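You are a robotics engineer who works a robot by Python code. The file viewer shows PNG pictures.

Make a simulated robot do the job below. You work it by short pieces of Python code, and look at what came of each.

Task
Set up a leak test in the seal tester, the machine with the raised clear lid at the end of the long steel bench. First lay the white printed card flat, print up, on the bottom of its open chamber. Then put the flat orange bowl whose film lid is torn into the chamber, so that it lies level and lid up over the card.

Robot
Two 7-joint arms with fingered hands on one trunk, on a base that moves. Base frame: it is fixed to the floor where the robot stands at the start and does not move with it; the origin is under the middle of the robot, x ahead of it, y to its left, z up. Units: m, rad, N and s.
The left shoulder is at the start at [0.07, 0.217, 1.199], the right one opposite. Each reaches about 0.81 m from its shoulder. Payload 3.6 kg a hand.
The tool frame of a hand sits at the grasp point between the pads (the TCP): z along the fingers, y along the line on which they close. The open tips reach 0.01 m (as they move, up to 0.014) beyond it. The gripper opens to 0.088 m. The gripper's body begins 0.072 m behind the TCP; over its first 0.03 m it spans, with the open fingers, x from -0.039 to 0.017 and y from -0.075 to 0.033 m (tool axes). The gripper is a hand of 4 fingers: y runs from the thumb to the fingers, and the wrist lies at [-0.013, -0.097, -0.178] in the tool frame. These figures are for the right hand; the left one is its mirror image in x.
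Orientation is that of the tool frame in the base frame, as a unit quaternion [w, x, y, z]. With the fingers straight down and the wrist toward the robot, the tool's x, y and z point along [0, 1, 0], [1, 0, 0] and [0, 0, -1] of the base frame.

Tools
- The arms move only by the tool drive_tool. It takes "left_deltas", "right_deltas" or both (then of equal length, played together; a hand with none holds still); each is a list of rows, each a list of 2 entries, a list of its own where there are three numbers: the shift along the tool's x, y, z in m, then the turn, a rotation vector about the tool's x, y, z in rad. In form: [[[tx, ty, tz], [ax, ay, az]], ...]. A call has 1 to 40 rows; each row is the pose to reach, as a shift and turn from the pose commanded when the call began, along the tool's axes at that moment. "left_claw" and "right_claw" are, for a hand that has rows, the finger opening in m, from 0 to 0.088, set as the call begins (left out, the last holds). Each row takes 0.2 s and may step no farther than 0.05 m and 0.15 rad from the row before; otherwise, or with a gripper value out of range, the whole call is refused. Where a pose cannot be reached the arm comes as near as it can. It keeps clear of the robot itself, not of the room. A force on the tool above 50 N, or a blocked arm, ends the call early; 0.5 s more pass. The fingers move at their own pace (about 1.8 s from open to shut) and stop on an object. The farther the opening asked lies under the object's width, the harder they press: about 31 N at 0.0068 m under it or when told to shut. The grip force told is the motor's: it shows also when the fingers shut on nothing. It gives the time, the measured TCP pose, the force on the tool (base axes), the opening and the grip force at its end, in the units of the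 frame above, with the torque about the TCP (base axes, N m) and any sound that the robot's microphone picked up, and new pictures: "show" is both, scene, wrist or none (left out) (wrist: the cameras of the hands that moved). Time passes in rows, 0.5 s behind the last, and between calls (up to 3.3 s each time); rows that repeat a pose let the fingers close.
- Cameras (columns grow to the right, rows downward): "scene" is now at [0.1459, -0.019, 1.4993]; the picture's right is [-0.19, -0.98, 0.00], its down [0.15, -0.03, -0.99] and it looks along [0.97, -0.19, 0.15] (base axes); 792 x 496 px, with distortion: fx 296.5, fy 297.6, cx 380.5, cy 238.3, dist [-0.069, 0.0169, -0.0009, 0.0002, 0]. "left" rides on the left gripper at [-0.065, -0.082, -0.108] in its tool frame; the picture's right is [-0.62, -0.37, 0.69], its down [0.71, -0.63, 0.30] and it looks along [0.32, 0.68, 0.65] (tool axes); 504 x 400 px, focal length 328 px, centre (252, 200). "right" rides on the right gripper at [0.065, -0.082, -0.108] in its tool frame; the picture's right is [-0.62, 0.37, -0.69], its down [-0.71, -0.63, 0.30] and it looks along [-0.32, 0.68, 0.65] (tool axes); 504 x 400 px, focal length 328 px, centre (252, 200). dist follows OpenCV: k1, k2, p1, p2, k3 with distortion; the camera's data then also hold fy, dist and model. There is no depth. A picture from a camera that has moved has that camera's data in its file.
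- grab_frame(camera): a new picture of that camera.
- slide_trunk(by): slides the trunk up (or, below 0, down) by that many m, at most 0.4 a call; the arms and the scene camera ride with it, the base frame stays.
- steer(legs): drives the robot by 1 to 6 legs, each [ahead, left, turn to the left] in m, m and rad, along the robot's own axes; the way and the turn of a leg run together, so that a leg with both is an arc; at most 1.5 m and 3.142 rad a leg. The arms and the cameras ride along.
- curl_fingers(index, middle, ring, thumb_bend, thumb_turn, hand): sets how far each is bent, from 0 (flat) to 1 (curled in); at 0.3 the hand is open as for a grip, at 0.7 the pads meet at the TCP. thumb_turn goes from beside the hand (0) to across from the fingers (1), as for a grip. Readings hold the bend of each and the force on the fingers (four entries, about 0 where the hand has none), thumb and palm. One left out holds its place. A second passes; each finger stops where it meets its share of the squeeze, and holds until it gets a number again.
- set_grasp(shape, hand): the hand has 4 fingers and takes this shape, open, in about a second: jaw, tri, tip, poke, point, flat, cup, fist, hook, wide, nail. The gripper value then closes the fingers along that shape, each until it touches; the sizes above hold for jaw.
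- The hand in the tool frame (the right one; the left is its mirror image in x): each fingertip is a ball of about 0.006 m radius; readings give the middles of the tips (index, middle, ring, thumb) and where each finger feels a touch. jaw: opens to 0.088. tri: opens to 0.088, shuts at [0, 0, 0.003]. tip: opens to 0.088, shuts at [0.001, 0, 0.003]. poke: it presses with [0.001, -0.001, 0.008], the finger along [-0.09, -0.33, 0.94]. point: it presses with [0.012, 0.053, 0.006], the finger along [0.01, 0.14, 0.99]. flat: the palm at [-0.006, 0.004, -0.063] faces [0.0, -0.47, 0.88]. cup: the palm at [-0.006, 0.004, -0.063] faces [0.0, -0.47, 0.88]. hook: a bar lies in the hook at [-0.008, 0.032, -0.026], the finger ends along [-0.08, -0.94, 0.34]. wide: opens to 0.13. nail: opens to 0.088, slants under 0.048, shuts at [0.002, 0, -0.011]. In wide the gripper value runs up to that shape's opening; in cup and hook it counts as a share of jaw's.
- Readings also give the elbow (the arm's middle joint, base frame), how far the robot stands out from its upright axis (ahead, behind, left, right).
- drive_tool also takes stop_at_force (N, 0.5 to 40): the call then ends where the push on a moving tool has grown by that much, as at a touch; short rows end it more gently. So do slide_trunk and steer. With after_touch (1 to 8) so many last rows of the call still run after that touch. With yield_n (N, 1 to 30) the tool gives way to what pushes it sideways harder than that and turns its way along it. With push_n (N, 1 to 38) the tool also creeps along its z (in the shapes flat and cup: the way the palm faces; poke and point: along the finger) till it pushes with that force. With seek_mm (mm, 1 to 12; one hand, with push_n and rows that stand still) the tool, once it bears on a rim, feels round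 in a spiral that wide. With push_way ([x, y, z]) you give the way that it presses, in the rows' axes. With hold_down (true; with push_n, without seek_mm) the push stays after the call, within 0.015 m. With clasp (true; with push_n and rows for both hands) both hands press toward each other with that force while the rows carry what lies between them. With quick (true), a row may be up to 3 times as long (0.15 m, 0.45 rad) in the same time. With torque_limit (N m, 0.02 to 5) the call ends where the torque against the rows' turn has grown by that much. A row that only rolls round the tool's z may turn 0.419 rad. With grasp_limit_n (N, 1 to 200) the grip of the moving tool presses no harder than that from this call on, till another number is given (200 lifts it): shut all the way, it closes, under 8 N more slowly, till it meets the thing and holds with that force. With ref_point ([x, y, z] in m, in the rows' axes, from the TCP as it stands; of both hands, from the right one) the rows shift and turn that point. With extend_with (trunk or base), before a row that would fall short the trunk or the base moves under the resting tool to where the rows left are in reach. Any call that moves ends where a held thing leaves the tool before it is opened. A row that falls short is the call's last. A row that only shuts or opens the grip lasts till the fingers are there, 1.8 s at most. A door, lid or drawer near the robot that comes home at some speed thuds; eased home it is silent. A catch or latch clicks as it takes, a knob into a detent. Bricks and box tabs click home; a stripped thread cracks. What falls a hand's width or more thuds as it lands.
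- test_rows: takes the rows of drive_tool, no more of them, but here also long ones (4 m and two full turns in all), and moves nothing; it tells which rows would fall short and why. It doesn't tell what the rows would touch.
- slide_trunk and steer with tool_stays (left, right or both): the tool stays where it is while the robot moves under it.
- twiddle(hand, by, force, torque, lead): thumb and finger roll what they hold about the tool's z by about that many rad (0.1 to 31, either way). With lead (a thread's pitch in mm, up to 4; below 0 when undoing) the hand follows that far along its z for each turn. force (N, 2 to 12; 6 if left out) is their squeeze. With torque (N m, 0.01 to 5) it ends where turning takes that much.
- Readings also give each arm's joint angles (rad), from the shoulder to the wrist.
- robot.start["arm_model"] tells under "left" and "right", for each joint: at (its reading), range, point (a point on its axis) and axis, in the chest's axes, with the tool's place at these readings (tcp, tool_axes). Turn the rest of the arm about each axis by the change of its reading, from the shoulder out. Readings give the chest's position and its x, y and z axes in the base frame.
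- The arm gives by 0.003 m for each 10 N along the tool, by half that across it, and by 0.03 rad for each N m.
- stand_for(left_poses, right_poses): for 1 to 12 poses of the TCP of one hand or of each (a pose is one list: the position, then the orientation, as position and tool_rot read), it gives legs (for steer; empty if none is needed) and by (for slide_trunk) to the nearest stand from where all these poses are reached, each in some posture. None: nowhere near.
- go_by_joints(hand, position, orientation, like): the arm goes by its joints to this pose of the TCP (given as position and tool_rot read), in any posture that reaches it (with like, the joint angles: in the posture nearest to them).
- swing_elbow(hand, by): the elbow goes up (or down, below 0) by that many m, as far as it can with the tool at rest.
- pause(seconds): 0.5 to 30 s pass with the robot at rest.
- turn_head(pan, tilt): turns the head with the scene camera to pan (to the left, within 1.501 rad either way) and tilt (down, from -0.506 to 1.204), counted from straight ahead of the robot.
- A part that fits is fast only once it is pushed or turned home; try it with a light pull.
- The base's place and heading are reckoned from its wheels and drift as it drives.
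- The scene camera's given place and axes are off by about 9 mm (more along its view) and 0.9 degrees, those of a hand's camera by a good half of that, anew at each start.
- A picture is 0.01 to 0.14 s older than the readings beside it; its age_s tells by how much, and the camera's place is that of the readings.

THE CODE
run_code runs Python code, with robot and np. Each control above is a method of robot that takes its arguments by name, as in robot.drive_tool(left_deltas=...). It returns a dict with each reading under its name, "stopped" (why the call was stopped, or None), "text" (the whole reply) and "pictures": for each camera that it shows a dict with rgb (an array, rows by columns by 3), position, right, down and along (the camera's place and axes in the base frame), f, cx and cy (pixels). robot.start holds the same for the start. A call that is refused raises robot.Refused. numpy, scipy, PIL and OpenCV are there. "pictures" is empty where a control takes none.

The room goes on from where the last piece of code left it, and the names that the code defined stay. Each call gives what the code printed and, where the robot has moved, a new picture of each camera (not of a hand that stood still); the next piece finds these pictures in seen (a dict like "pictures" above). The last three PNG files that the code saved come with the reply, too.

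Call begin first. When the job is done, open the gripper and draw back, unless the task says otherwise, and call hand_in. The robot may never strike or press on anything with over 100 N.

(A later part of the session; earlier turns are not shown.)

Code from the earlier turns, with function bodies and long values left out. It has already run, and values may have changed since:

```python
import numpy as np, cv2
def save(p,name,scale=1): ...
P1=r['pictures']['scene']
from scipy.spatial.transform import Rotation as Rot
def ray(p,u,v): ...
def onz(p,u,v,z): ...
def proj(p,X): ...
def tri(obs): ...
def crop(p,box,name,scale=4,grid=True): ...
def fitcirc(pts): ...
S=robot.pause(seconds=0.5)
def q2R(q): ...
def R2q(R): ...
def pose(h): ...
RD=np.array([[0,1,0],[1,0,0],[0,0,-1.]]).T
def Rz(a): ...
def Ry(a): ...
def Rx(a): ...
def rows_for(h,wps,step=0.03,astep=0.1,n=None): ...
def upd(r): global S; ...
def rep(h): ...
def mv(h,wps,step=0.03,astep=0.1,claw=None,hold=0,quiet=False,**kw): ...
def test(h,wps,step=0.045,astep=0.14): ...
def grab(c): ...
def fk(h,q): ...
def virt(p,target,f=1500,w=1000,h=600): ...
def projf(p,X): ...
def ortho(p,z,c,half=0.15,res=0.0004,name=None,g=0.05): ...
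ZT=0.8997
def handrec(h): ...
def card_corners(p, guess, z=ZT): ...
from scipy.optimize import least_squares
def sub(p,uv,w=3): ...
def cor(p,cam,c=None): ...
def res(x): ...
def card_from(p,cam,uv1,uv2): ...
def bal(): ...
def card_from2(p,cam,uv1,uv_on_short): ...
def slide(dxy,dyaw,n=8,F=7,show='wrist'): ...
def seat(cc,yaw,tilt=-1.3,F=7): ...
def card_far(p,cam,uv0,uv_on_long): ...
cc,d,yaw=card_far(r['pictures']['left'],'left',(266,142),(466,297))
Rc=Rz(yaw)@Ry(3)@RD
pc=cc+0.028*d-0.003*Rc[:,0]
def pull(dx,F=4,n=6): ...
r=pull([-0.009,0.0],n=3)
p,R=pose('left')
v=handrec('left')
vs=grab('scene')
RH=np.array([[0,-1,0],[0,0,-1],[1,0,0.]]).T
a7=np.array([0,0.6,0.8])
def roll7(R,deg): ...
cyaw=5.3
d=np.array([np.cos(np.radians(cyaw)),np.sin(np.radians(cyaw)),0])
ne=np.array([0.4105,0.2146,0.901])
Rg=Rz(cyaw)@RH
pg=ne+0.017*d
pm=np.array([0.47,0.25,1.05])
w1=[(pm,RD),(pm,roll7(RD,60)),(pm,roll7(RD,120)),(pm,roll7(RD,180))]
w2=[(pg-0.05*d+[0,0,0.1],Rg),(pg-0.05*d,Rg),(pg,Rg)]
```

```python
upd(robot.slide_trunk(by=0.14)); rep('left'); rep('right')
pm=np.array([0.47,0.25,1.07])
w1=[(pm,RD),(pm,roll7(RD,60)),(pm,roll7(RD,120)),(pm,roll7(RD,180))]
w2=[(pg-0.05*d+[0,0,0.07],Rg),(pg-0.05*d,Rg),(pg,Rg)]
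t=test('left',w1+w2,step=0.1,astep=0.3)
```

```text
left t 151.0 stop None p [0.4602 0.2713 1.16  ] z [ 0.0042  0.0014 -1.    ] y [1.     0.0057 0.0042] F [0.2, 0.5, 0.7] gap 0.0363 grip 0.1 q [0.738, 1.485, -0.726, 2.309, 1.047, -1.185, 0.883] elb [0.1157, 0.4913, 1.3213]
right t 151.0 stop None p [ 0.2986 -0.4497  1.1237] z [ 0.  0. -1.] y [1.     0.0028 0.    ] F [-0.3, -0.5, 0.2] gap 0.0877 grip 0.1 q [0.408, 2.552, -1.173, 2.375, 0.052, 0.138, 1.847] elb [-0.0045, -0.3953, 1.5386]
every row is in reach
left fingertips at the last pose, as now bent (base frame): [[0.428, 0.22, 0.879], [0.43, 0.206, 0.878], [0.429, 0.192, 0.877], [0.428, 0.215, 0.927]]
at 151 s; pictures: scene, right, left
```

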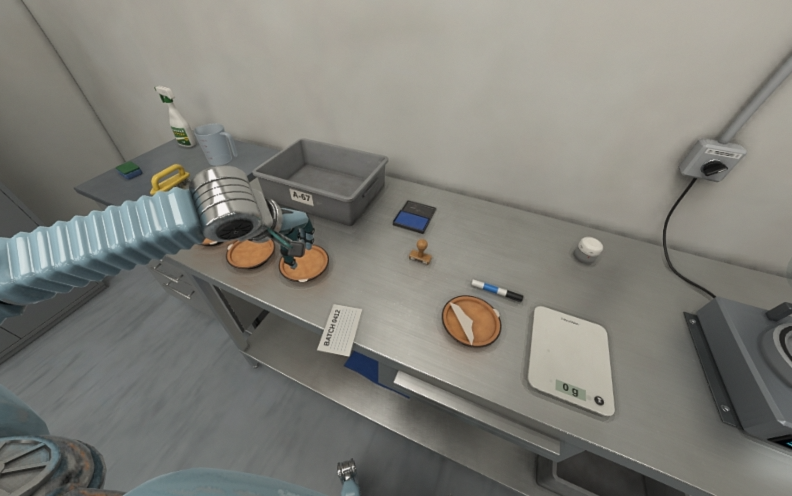

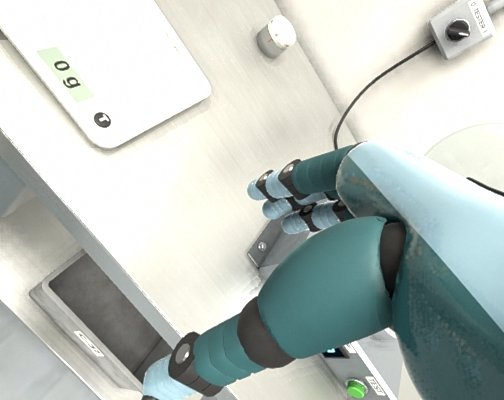

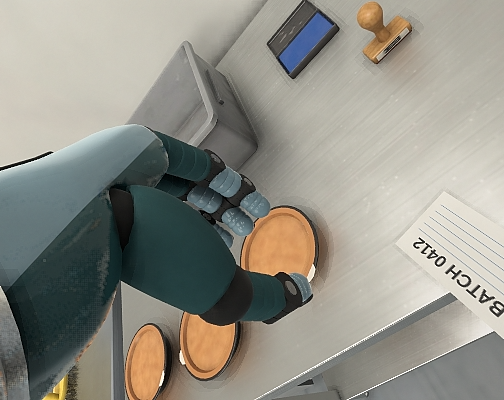

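```python
mv('left',w1,step=0.04,astep=0.12,claw=0.04)
mv('left',[w2[0]],step=0.02)
r=mv('left',[w2[1]],step=0.015,hold=2,show='both')
v=r['pictures']['left']
print(S['left_fingertips'])
ortho(cor(v,'left'),ZT+0.001,[0.46,0.2],0.12,0.0003,'a.png',g=0.02)
```

```text
left t 157.5 stop None p [0.469  0.2484 1.0708] z [ 0.9597 -0.0068 -0.2811] y [-0.2811 -0.0051 -0.9597] F [-0.6, 0.3, -1.7] gap 0.0395 grip 0.0 q [0.808, 1.391, -1.253, 2.361, 0.559, -1.056, -1.929] elb [0.1323, 0.4839, 1.2926]
left t 159.6 stop None p [0.3781 0.2115 0.9703] z [0.9959 0.0899 0.0021] y [ 0.0019  0.0021 -1.    ] F [-0.5, 1.0, 0.1] gap 0.0395 grip 0.1 q [0.44, 1.166, -1.564, 2.286, -0.504, -1.248, -1.306] elb [0.1302, 0.4599, 1.2172]
left t 161.0 stop None p [0.3779 0.2112 0.9008] z [0.9957 0.0929 0.001 ] y [ 0.001  0.001 -1.   ] F [-0.7, 0.6, -0.2] gap 0.0395 grip 0.0 q [0.38, 1.026, -1.587, 2.03, -0.607, -1.173, -1.197] elb [0.1325, 0.4384, 1.1845]
[[-0.0051, 0.0262, 0.0033], [0.0089, 0.025, 0.0031], [0.023, 0.0274, 0.0012], [-0.0008, -0.0267, 0.001]]
at 161 s; pictures: scene, left, a.png
```

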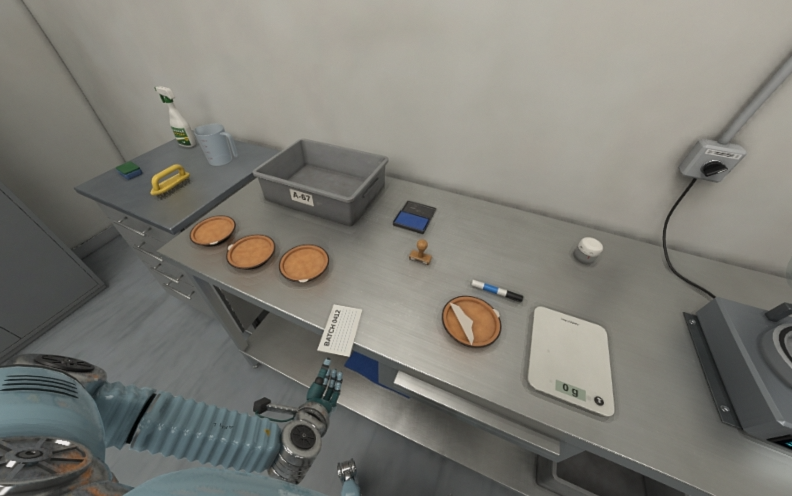

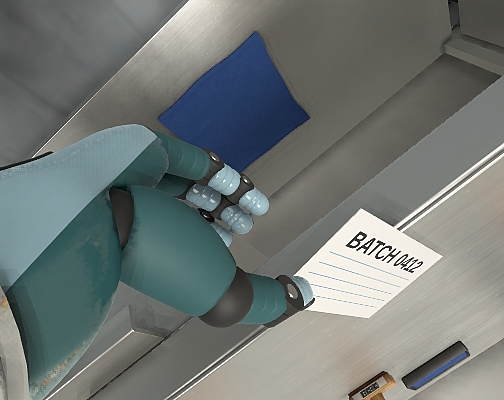

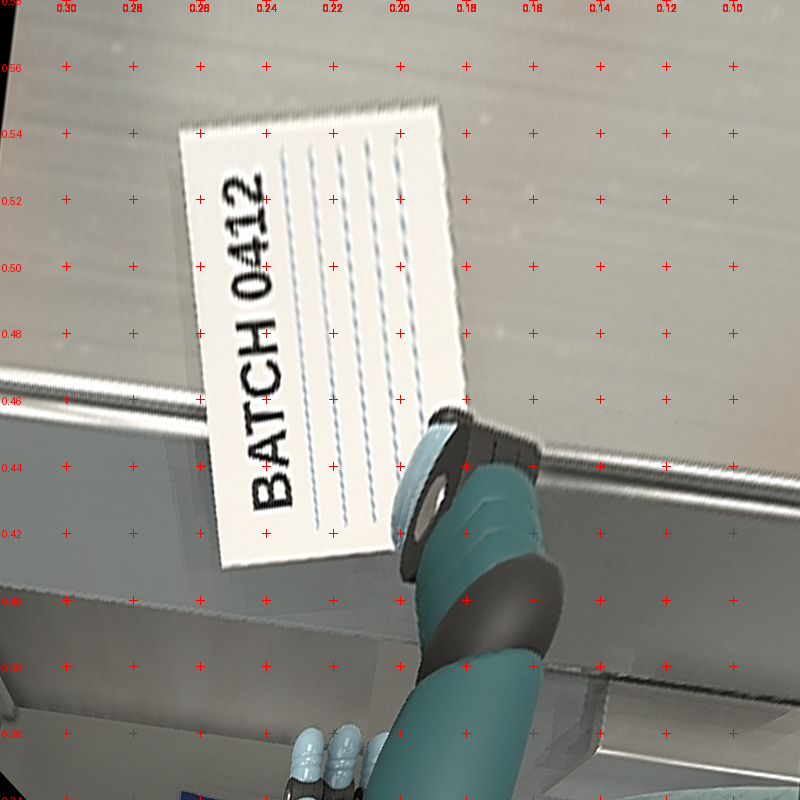

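```python
pg=ne+0.018*d; pg[2]=0.9025; pg+=0.002*np.array([-d[1],d[0],0])
mv('left',[(pg,Rg)],step=0.008,hold=2,stop_at_force=4)
v1=handrec('left')
r=upd(robot.drive_tool(left_deltas=[[[0,0,0],[0,0,0]]]*8,left_claw=0.0,grasp_limit_n=12,show='wrist')); rep('left')
print(S['left_finger forces'],S.get('left_touch'),S['left_fingertips'])
save(v1,'a.png',2); save(r['pictures']['left'],'b.png',2)
```

```text
left t 163.6 stop None p [0.4276 0.22   0.9019] z [0.9958 0.0919 0.0022] y [ 0.0018  0.0041 -1.    ] F [0.5, -0.5, 0.7] gap 0.0395 grip 0.1 q [0.454, 1.002, -1.531, 1.948, -0.503, -1.077, -1.251] elb [0.1466, 0.4342, 1.1826]
left t 166.8 stop None p [0.4275 0.2199 0.9019] z [0.9956 0.0939 0.0021] y [ 0.0019  0.0021 -1.    ] F [0.4, 0.1, -0.8] gap 0.0 grip 12.0 q [0.454, 1.002, -1.531, 1.948, -0.503, -1.077, -1.251] elb [0.1466, 0.4342, 1.1826]
[7.9, 2.4, 1.5, 0.1, 11.5, 0.0] [[-0.0062, 0.0003, 0.003], [0.008, -0.0029, 0.0012], [0.0232, -0.0044, -0.0002], [0.0005, -0.0043, 0.0018]] [[-0.005, 0.0034, 0.004], [0.0093, 0.0014, 0.0037], [0.0234, -0.001, -0.0009], [-0.0011, -0.0074, 0.0024]]
at 167 s; pictures: scene, left, a.png, b.png
```

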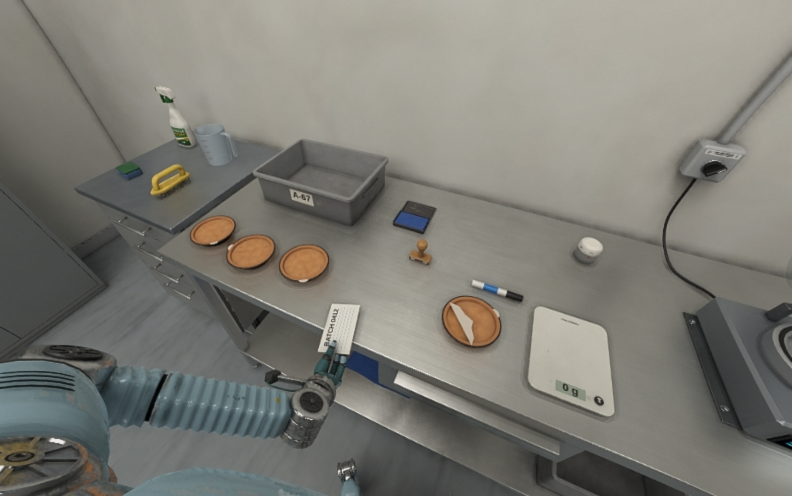

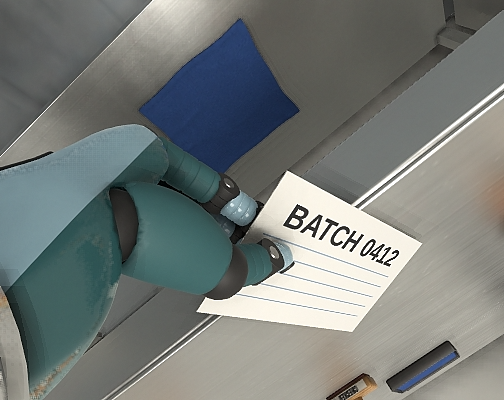

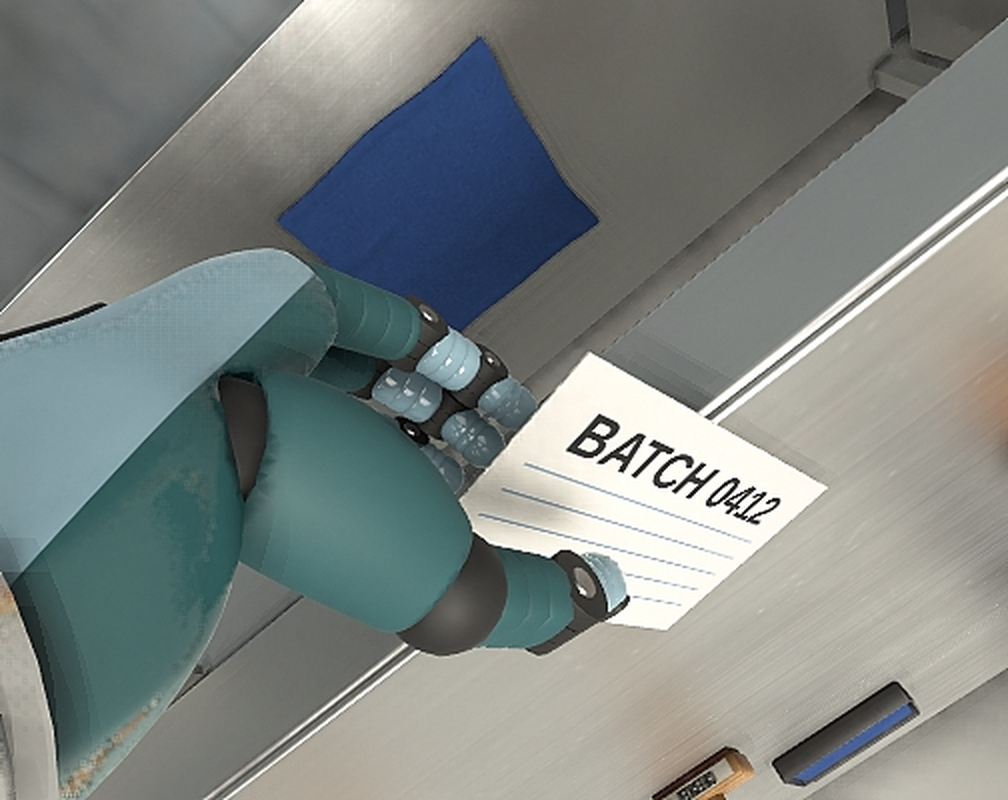

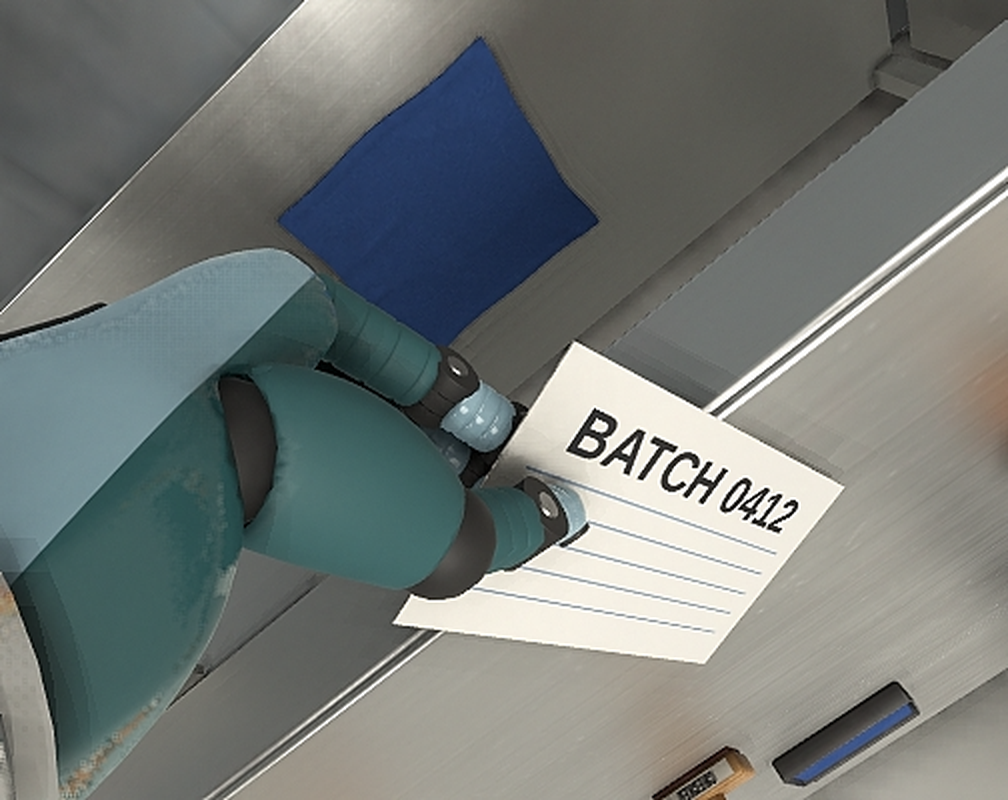

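```python
mv('left',[(pg+[0,0,0.03],Rg)],step=0.008)
mv('left',[(pg+[0.03,0,0.17],Rg)],step=0.02,hold=2)
v=handrec('left'); save(v,'a.png',2)
print(S['left_finger forces'])
CM=np.array([[0.0381,0,0.0636],[0.0381,0,-0.0636],[-0.0381,0,-0.0636],[-0.0381,0,0.0636]]) # c0 far right, c1 near right, c2 near left, c3 far left (tool-like axes)
def card_in_hand(v,guess):
    uv=np.array([sub(v,g) for g in guess]); q=cor(v,'left')
    def f(x):
        X=(CM@Rot.from_rotvec(x[3:]).as_matrix().T+x[:3])@v['tR'].T+v['tp']
        return (projf(q,X)-uv).ravel()
    s=least_squares(f,[0,0,0.045,0,0,0]); print(s.x[:3],np.degrees(s.x[3:]),s.fun)
    return s.x[:3],Rot.from_rotvec(s.x[3:]).as_matrix()
ct,cR=card_in_hand(v,[(353,331),(197,312),(286,171),(422,243)])
print(CM@cR.T+ct)
```

```text
left t 168.1 stop None p [0.4281 0.2165 0.9339] z [0.9957 0.0929 0.001 ] y [ 0.001  0.001 -1.   ] F [-0.4, 0.1, -0.1] gap 0.0 grip 12.1 q [0.476, 1.059, -1.508, 2.065, -0.442, -1.114, -1.312] elb [0.1467, 0.4469, 1.197]
left t 170.3 stop None p [0.4597 0.2201 1.0709] z [ 0.9958  0.0919 -0.006 ] y [-0.006  -0.0003 -1.    ] F [-0.4, -0.1, 0.2] gap 0.0 grip 11.8 q [0.665, 1.253, -1.332, 2.4, -0.031, -1.211, -1.576] elb [0.1465, 0.4715, 1.252]
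[8.0, 2.6, 1.4, 0.0, 12.0, 0.0]
[ 0.0003 -0.0058  0.0486] [ 4.2671 -1.7416 -9.5434] [-2.1551  1.0801  1.1764  0.0433 -0.6505 -0.0062  1.3764 -1.0523]
[[ 0.0355 -0.0167  0.1129]
 [ 0.0402 -0.0076 -0.0138]
 [-0.0349  0.0051 -0.0157]
 [-0.0396 -0.004   0.1111]]
at 170 s; pictures: scene, left, a.png
```

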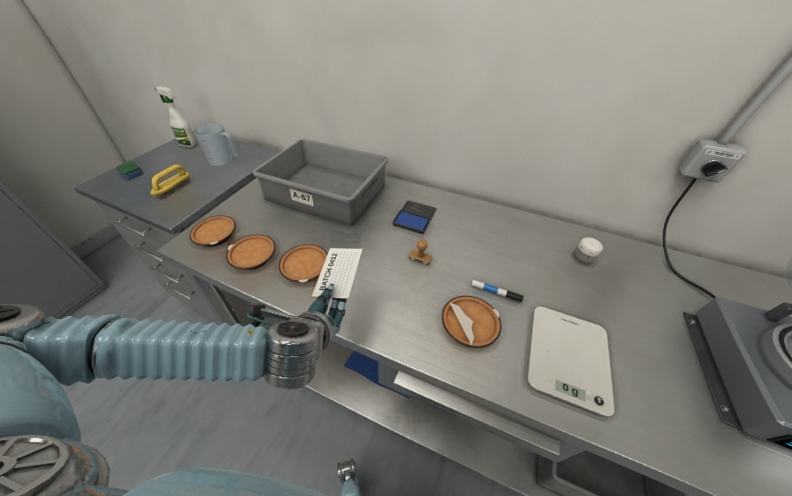

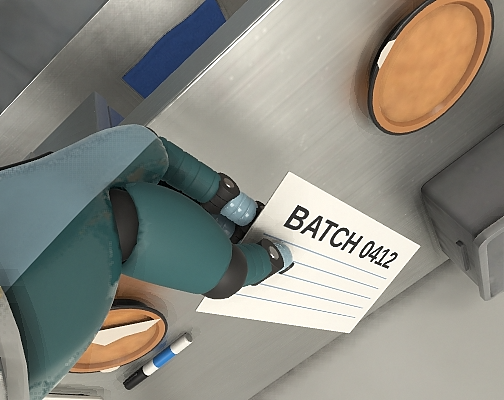

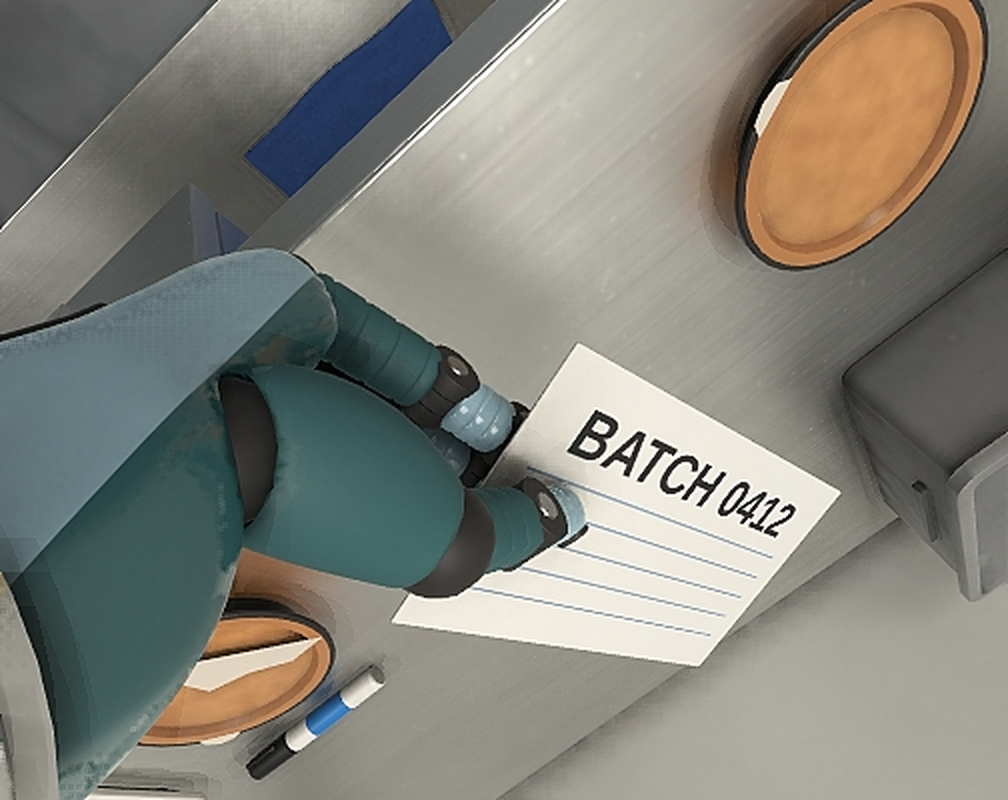

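```python
r=upd(robot.turn_head(pan=-1.35,tilt=0.9)); save(r['pictures']['scene'],'a.png',2)
r=upd(robot.turn_head(pan=-0.7,tilt=0.75)); P4=r['pictures']['scene']; save(P4,'b.png',2)
print(S['stands out'])
```

```text
[0.472, 0.316, 0.536, 0.51]
at 174 s; pictures: scene, a.png, b.png
```

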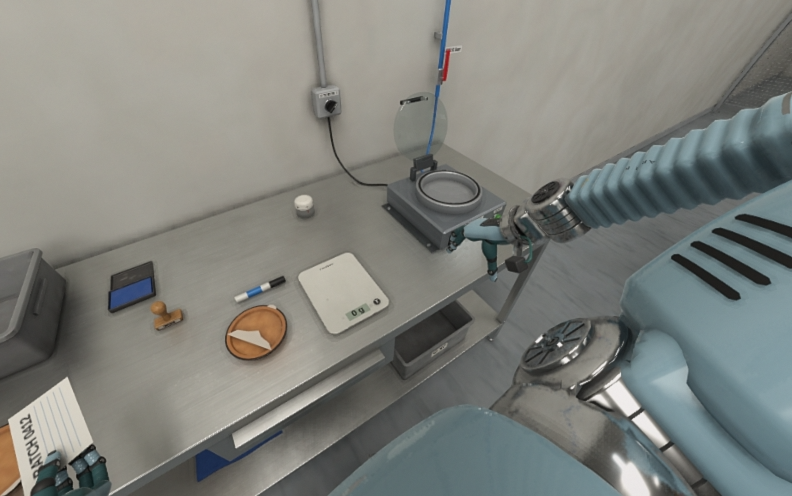

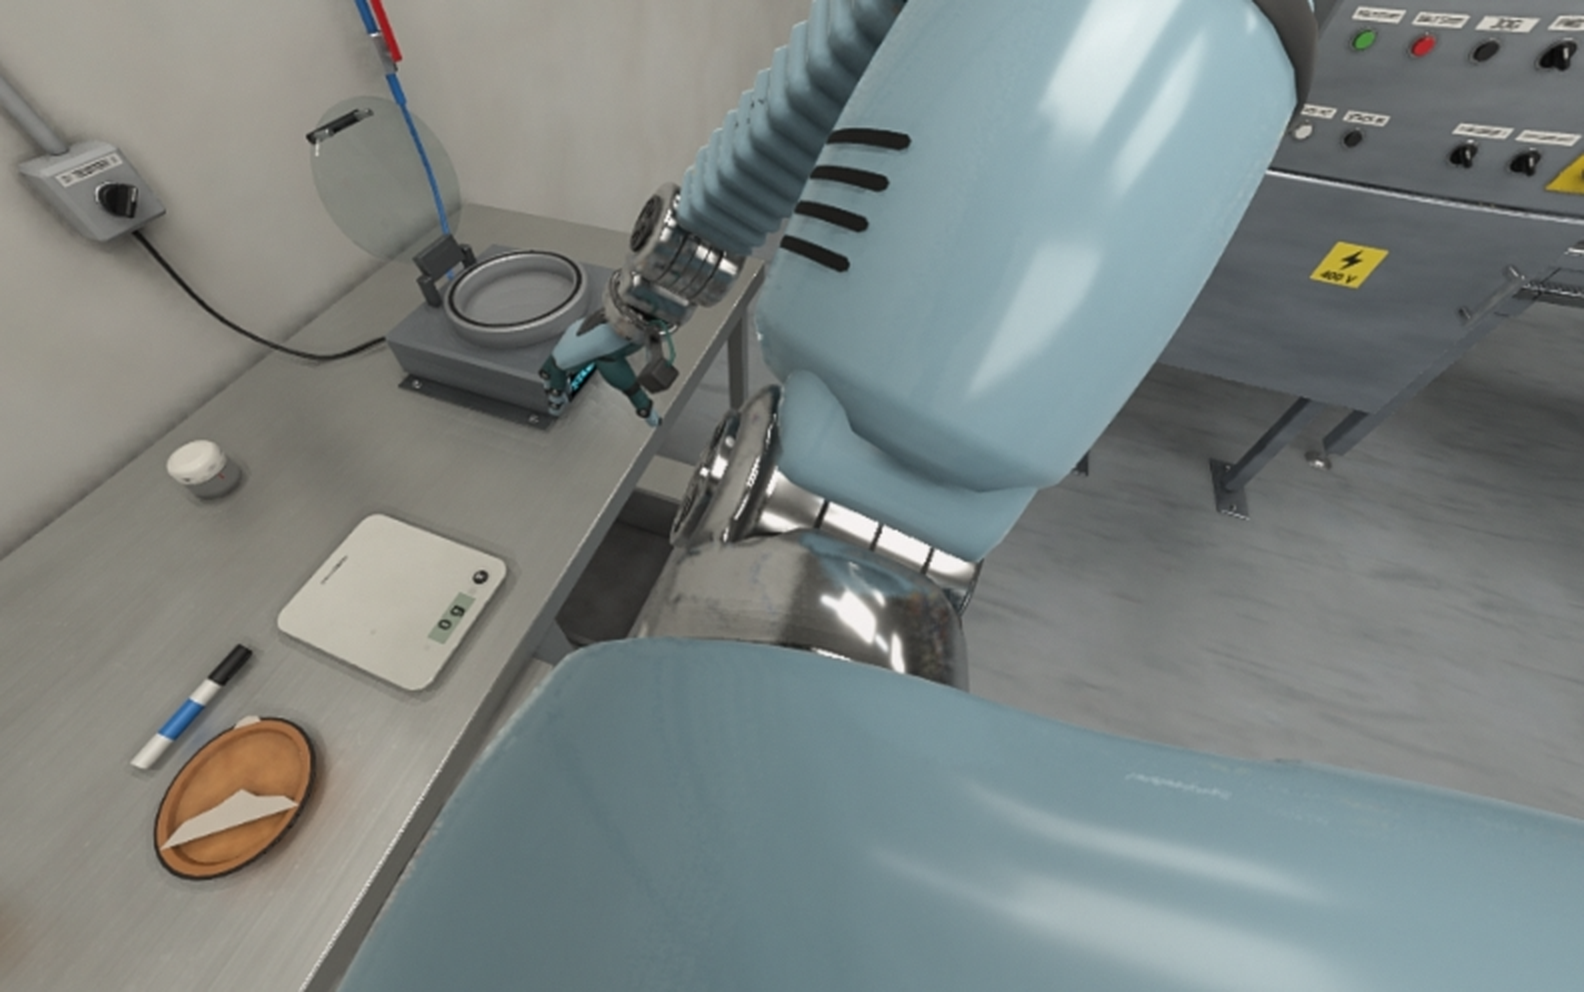

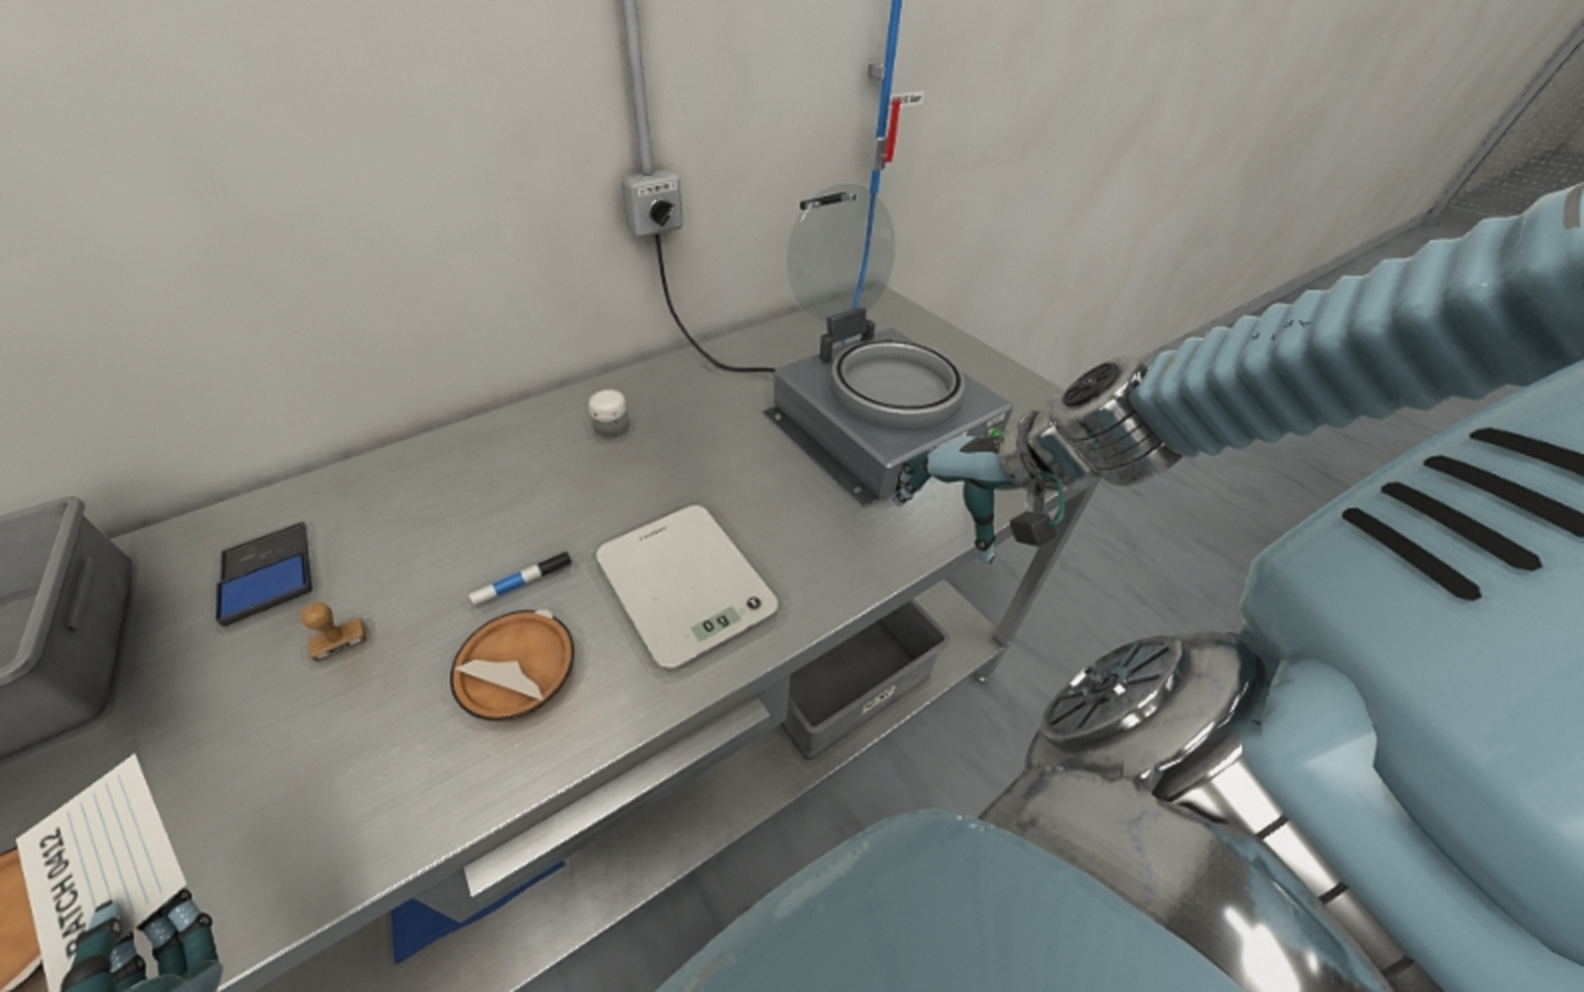

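```python
r=upd(robot.turn_head(pan=-1.5,tilt=0.6)); P5=r['pictures']['scene']; save(P5,'a.png',2)
r=upd(robot.turn_head(pan=-1.35,tilt=0.9)); P6=cor(r['pictures']['scene'],'scene')
print([onz(P6,u/2,v/2,0) for u,v in [(1232,495),(1320,460),(1083,468)]])
for z in (0.3,0.5,0.7): print(z,[onz(P6,u/2,v/2,z) for u,v in [(1165,362),(1400,412)]])
for z in (0.9,1.0,1.1): print(z,[onz(P6,u/2,v/2,z) for u,v in [(1270,172),(1580,222)]])
print('bench end',onz(cor(P4,'scene'),1100/2,470/2,0.9),onz(cor(P4,'scene'),890/2,292/2,0.9))
```

```text
[array([-1.2509, -1.5395,  0.    ]), array([-1.6269, -1.7795,  0.    ]), array([-0.7531, -1.5495,  0.    ])]
0.3 [array([-0.9246, -1.7925,  0.3   ]), array([-1.6378, -1.724 ,  0.3   ])]
0.5 [array([-0.7636, -1.5155,  0.5   ]), array([-1.3609, -1.4581,  0.5   ])]
0.7 [array([-0.6026, -1.2384,  0.7   ]), array([-1.084 , -1.1922,  0.7   ])]
0.9 [array([-0.8903, -1.819 ,  0.9   ]), array([-1.5319, -1.7186,  0.9   ])]
1.0 [array([-0.7387, -1.5445,  1.    ]), array([-1.2786, -1.46  ,  1.    ])]
1.1 [array([-0.587, -1.27 ,  1.1  ]), array([-1.0252, -1.2015,  1.1   ])]
bench end [ 0.2886 -0.953   0.9   ] [ 0.9285 -1.1786  0.9   ]
at 177 s; pictures: scene, a.png
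```

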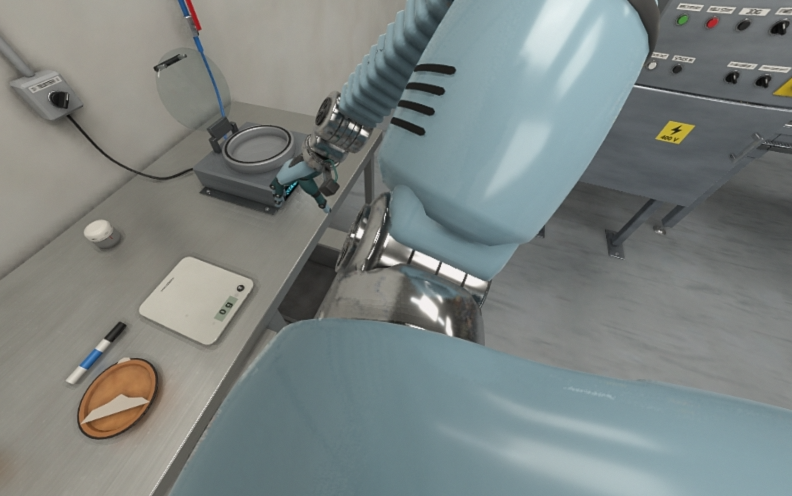

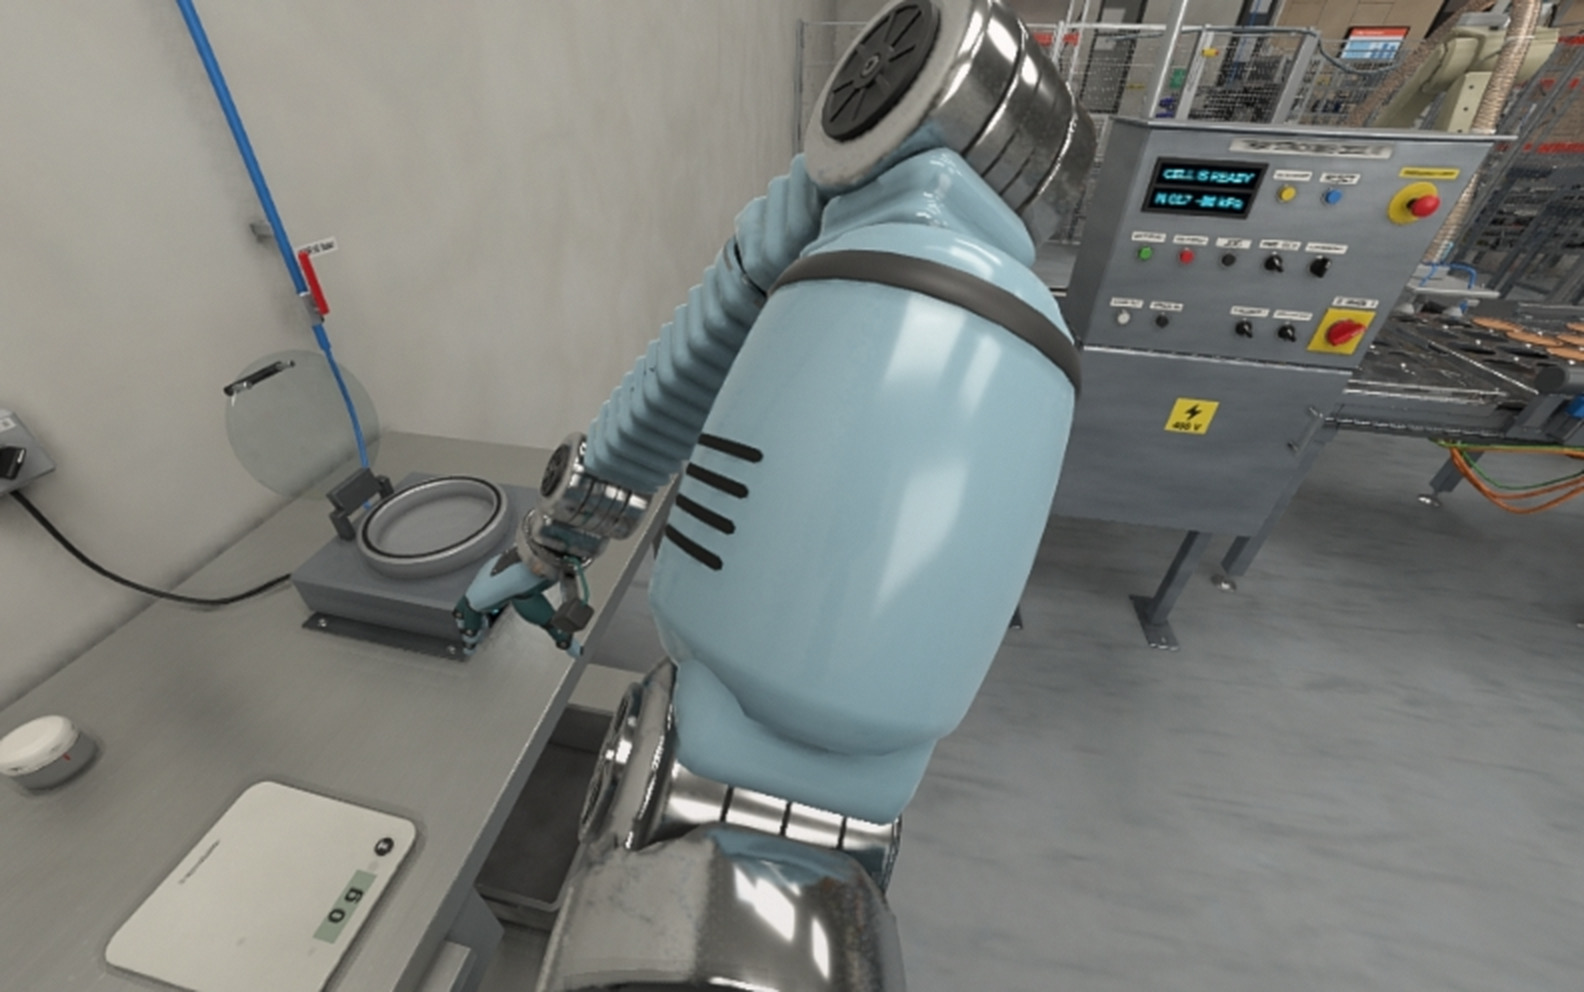

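```python
mv('left',[([0.49,0.2,1.14],Rg)],step=0.02)
r=upd(robot.turn_head(pan=0,tilt=0.75))
r=upd(robot.steer(legs=[[0,0,-0.131],[0,-0.72,0]])); print(r['stopped'],r['robot x, y, heading']); rep('left'); rep('right')
P7=cor(grab('scene'),'scene'); save(P7,'a.png',2)
```

```text
left t 177.9 stop None p [0.4896 0.1989 1.1414] z [0.9958 0.0919 0.0001] y [-0.0001  0.002  -1.    ] F [-0.6, -0.3, -0.5] gap 0.0 grip 12.1 q [0.855, 1.18, -1.253, 2.429, 0.222, -1.34, -1.707] elb [0.1755, 0.4623, 1.2608]
None [-0.103, -0.7347, -0.144]
left t 191.4 stop None p [ 0.4113 -0.6121  1.1415] z [ 0.9985 -0.055   0.001 ] y [ 0.001 -0.001 -1.   ] F [0.4, 0.6, -0.1] gap 0.0 grip 11.9 q [0.855, 1.182, -1.251, 2.429, 0.223, -1.34, -1.707] elb [0.1409, -0.3048, 1.2613]
right t 191.4 stop None p [ 0.1281 -1.2279  1.1268] z [ 0.  0. -1.] y [ 0.9894 -0.1452  0.    ] F [0.1, 0.6, -0.1] gap 0.0877 grip 0.1 q [0.408, 2.548, -1.175, 2.374, 0.052, 0.134, 1.845] elb [-0.1642, -1.1294, 1.5411]
at 191 s; pictures: scene, right, left, a.png
```

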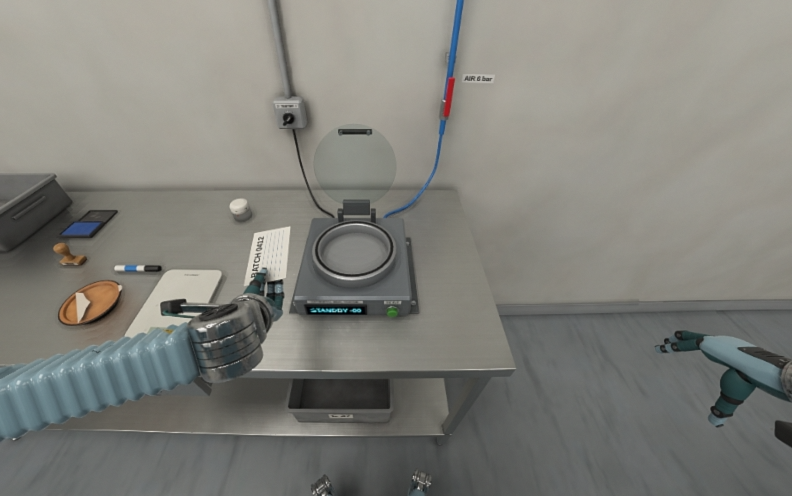

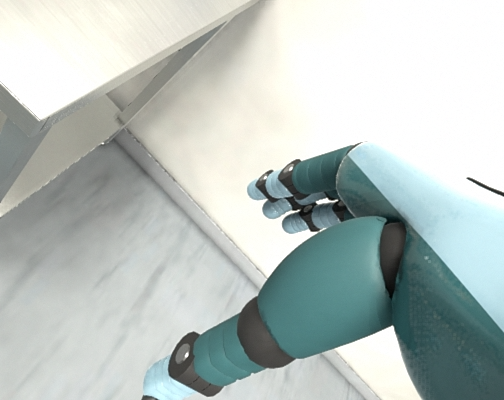

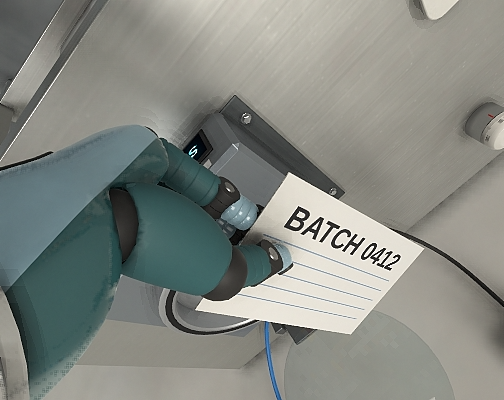

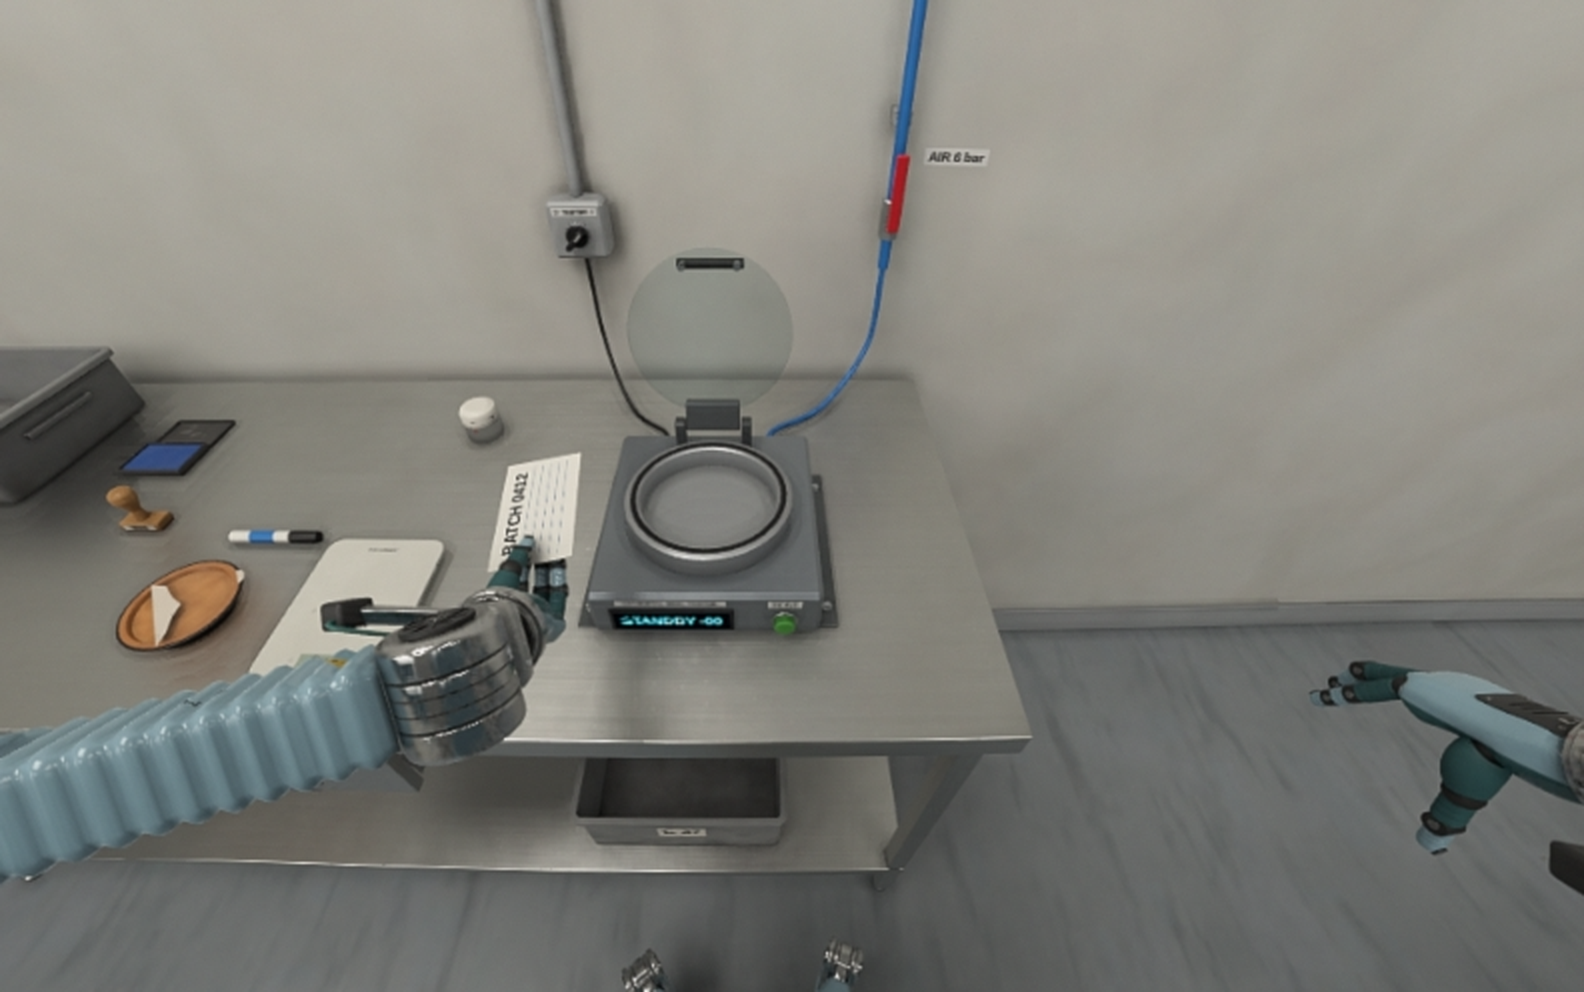

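```python
L7=cor(grab('left'),'left')
crop(P7,(280,110,430,330),'a.png',5)
crop(L7,(140,80,400,400),'b.png',3)
print('screw',tri([(L7,246,118),(P7,292.5,303)]))
def ring_pts(p,c,z,r,rng=0.008,n=72,dark=True):
    from scipy.ndimage import map_coordinates
    g=cv2.cvtColor(p['rgb'],cv2.COLOR_RGB2GRAY).astype(np.float32); out=[]
    for a in np.linspace(0,2*np.pi,n,endpoint=False):
        rr=np.arange(r-rng,r+rng,0.0002); X=np.c_[c[0]+rr*np.cos(a),c[1]+rr*np.sin(a),np.full(len(rr),z)]
        uv=projf(p,X); v=map_coordinates(g,[uv[:,1],uv[:,0]],order=3,mode='nearest'); i=np.argmin(v)
        out.append(uv[i])
    return np.array(out)
for z in (0.99,1.0,1.01,1.02):
    a=fitcirc([onz(P7,u/2,v/2,z) for u,v in [(632,497),(710,443),(786,497),(708,551),(655,535),(765,462)]])
    b=fitcirc([onz(cor(P1,'scene'),390+x/5-0.4,60+y/5-0.4,z) for x,y in [(326,615),(420,566),(560,580),(660,660),(560,715),(400,685)]])
    c=[np.linalg.norm(onz(L7,u,v,z)[:2]-a[0]) for u,v in [(170,305),(178,325),(205,333),(240,326)]]
    print(z,a[:2],b[:2],np.array(c))
```

```text
screw (array([ 0.512 , -0.6125,  0.9131]), [0.0017, 0.0017])
0.99 (array([ 0.6136, -0.7852]), np.float64(0.10082074821584885)) (array([ 0.6187, -0.8114]), np.float64(0.10108724943091404)) [0.1062 0.1172 0.1259 0.1252]
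1.0 (array([ 0.6034, -0.7848]), np.float64(0.09900534494507235)) (array([ 0.6073, -0.7937]), np.float64(0.09870305264309298)) [0.0984 0.1048 0.1108 0.1104]
1.01 (array([ 0.5932, -0.7844]), np.float64(0.09718994167430804)) (array([ 0.5958, -0.776 ]), np.float64(0.09631885585526581)) [0.0916 0.0929 0.0958 0.0957]
1.02 (array([ 0.5829, -0.784 ]), np.float64(0.09537453840354147)) (array([ 0.5844, -0.7583]), np.float64(0.09393465906743859)) [0.086  0.0817 0.0808 0.0812]
at 191 s; pictures: a.png, b.png
```

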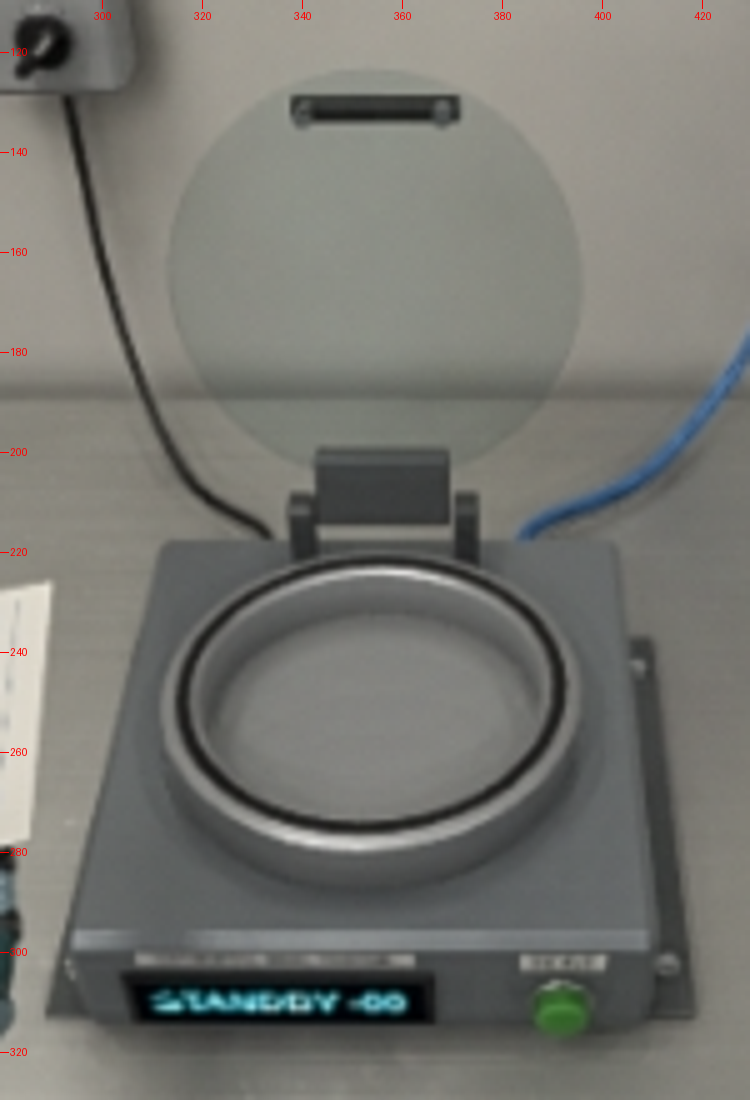

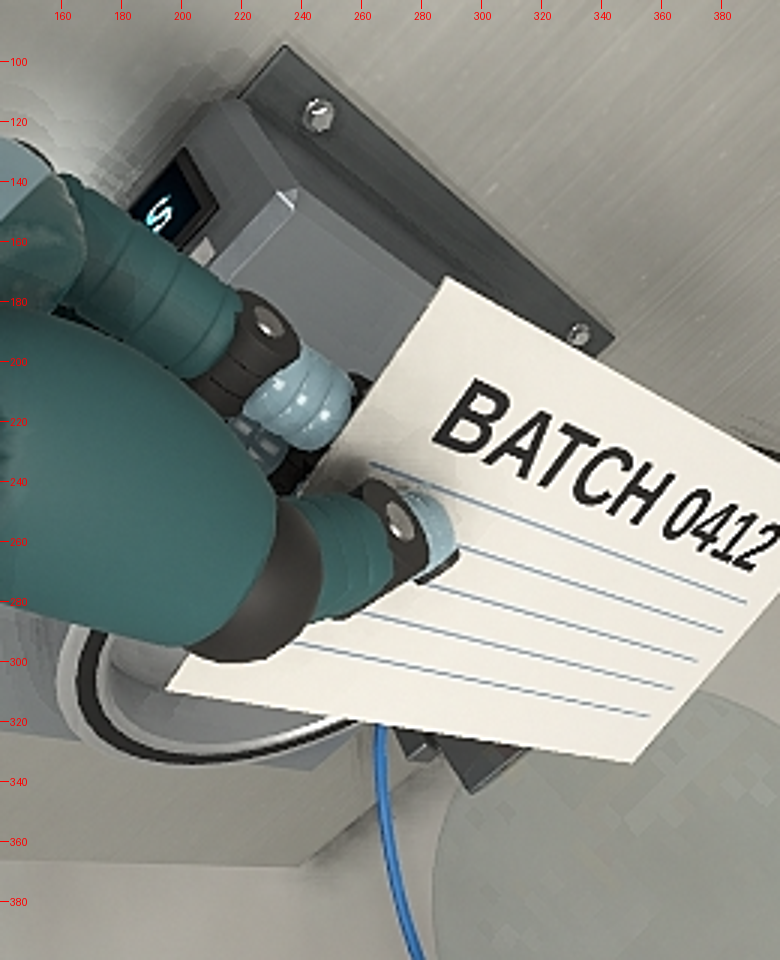

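```python
HD=-7.8
RDb=Rz(HD)@RD
w=[([0.40,-1.05,1.15],RDb),([0.50,-0.90,1.13],RDb)]
t=test('right',w)
if 'every row is in reach' in t:
    mv('right',w,step=0.03,hold=2,claw=0.03)
    vr1=handrec('right'); save(vr1,'a.png',2)
```

```text
right hand would fall short: row 12, 13 (row 12: joint 1, 2 at its end (1 is at the shoulder); short by 0.006 m and 0.0 rad; another posture of the arm reaches the last pose; with extend_with the robot looks for a place from which the rows are in reach)
right fingertips at the last pose, as now bent (base frame): [[0.549, -0.903, 1.125], [0.548, -0.917, 1.124], [0.546, -0.931, 1.127], [0.45, -0.895, 1.126]]
at 191 s; pictures: scene
```

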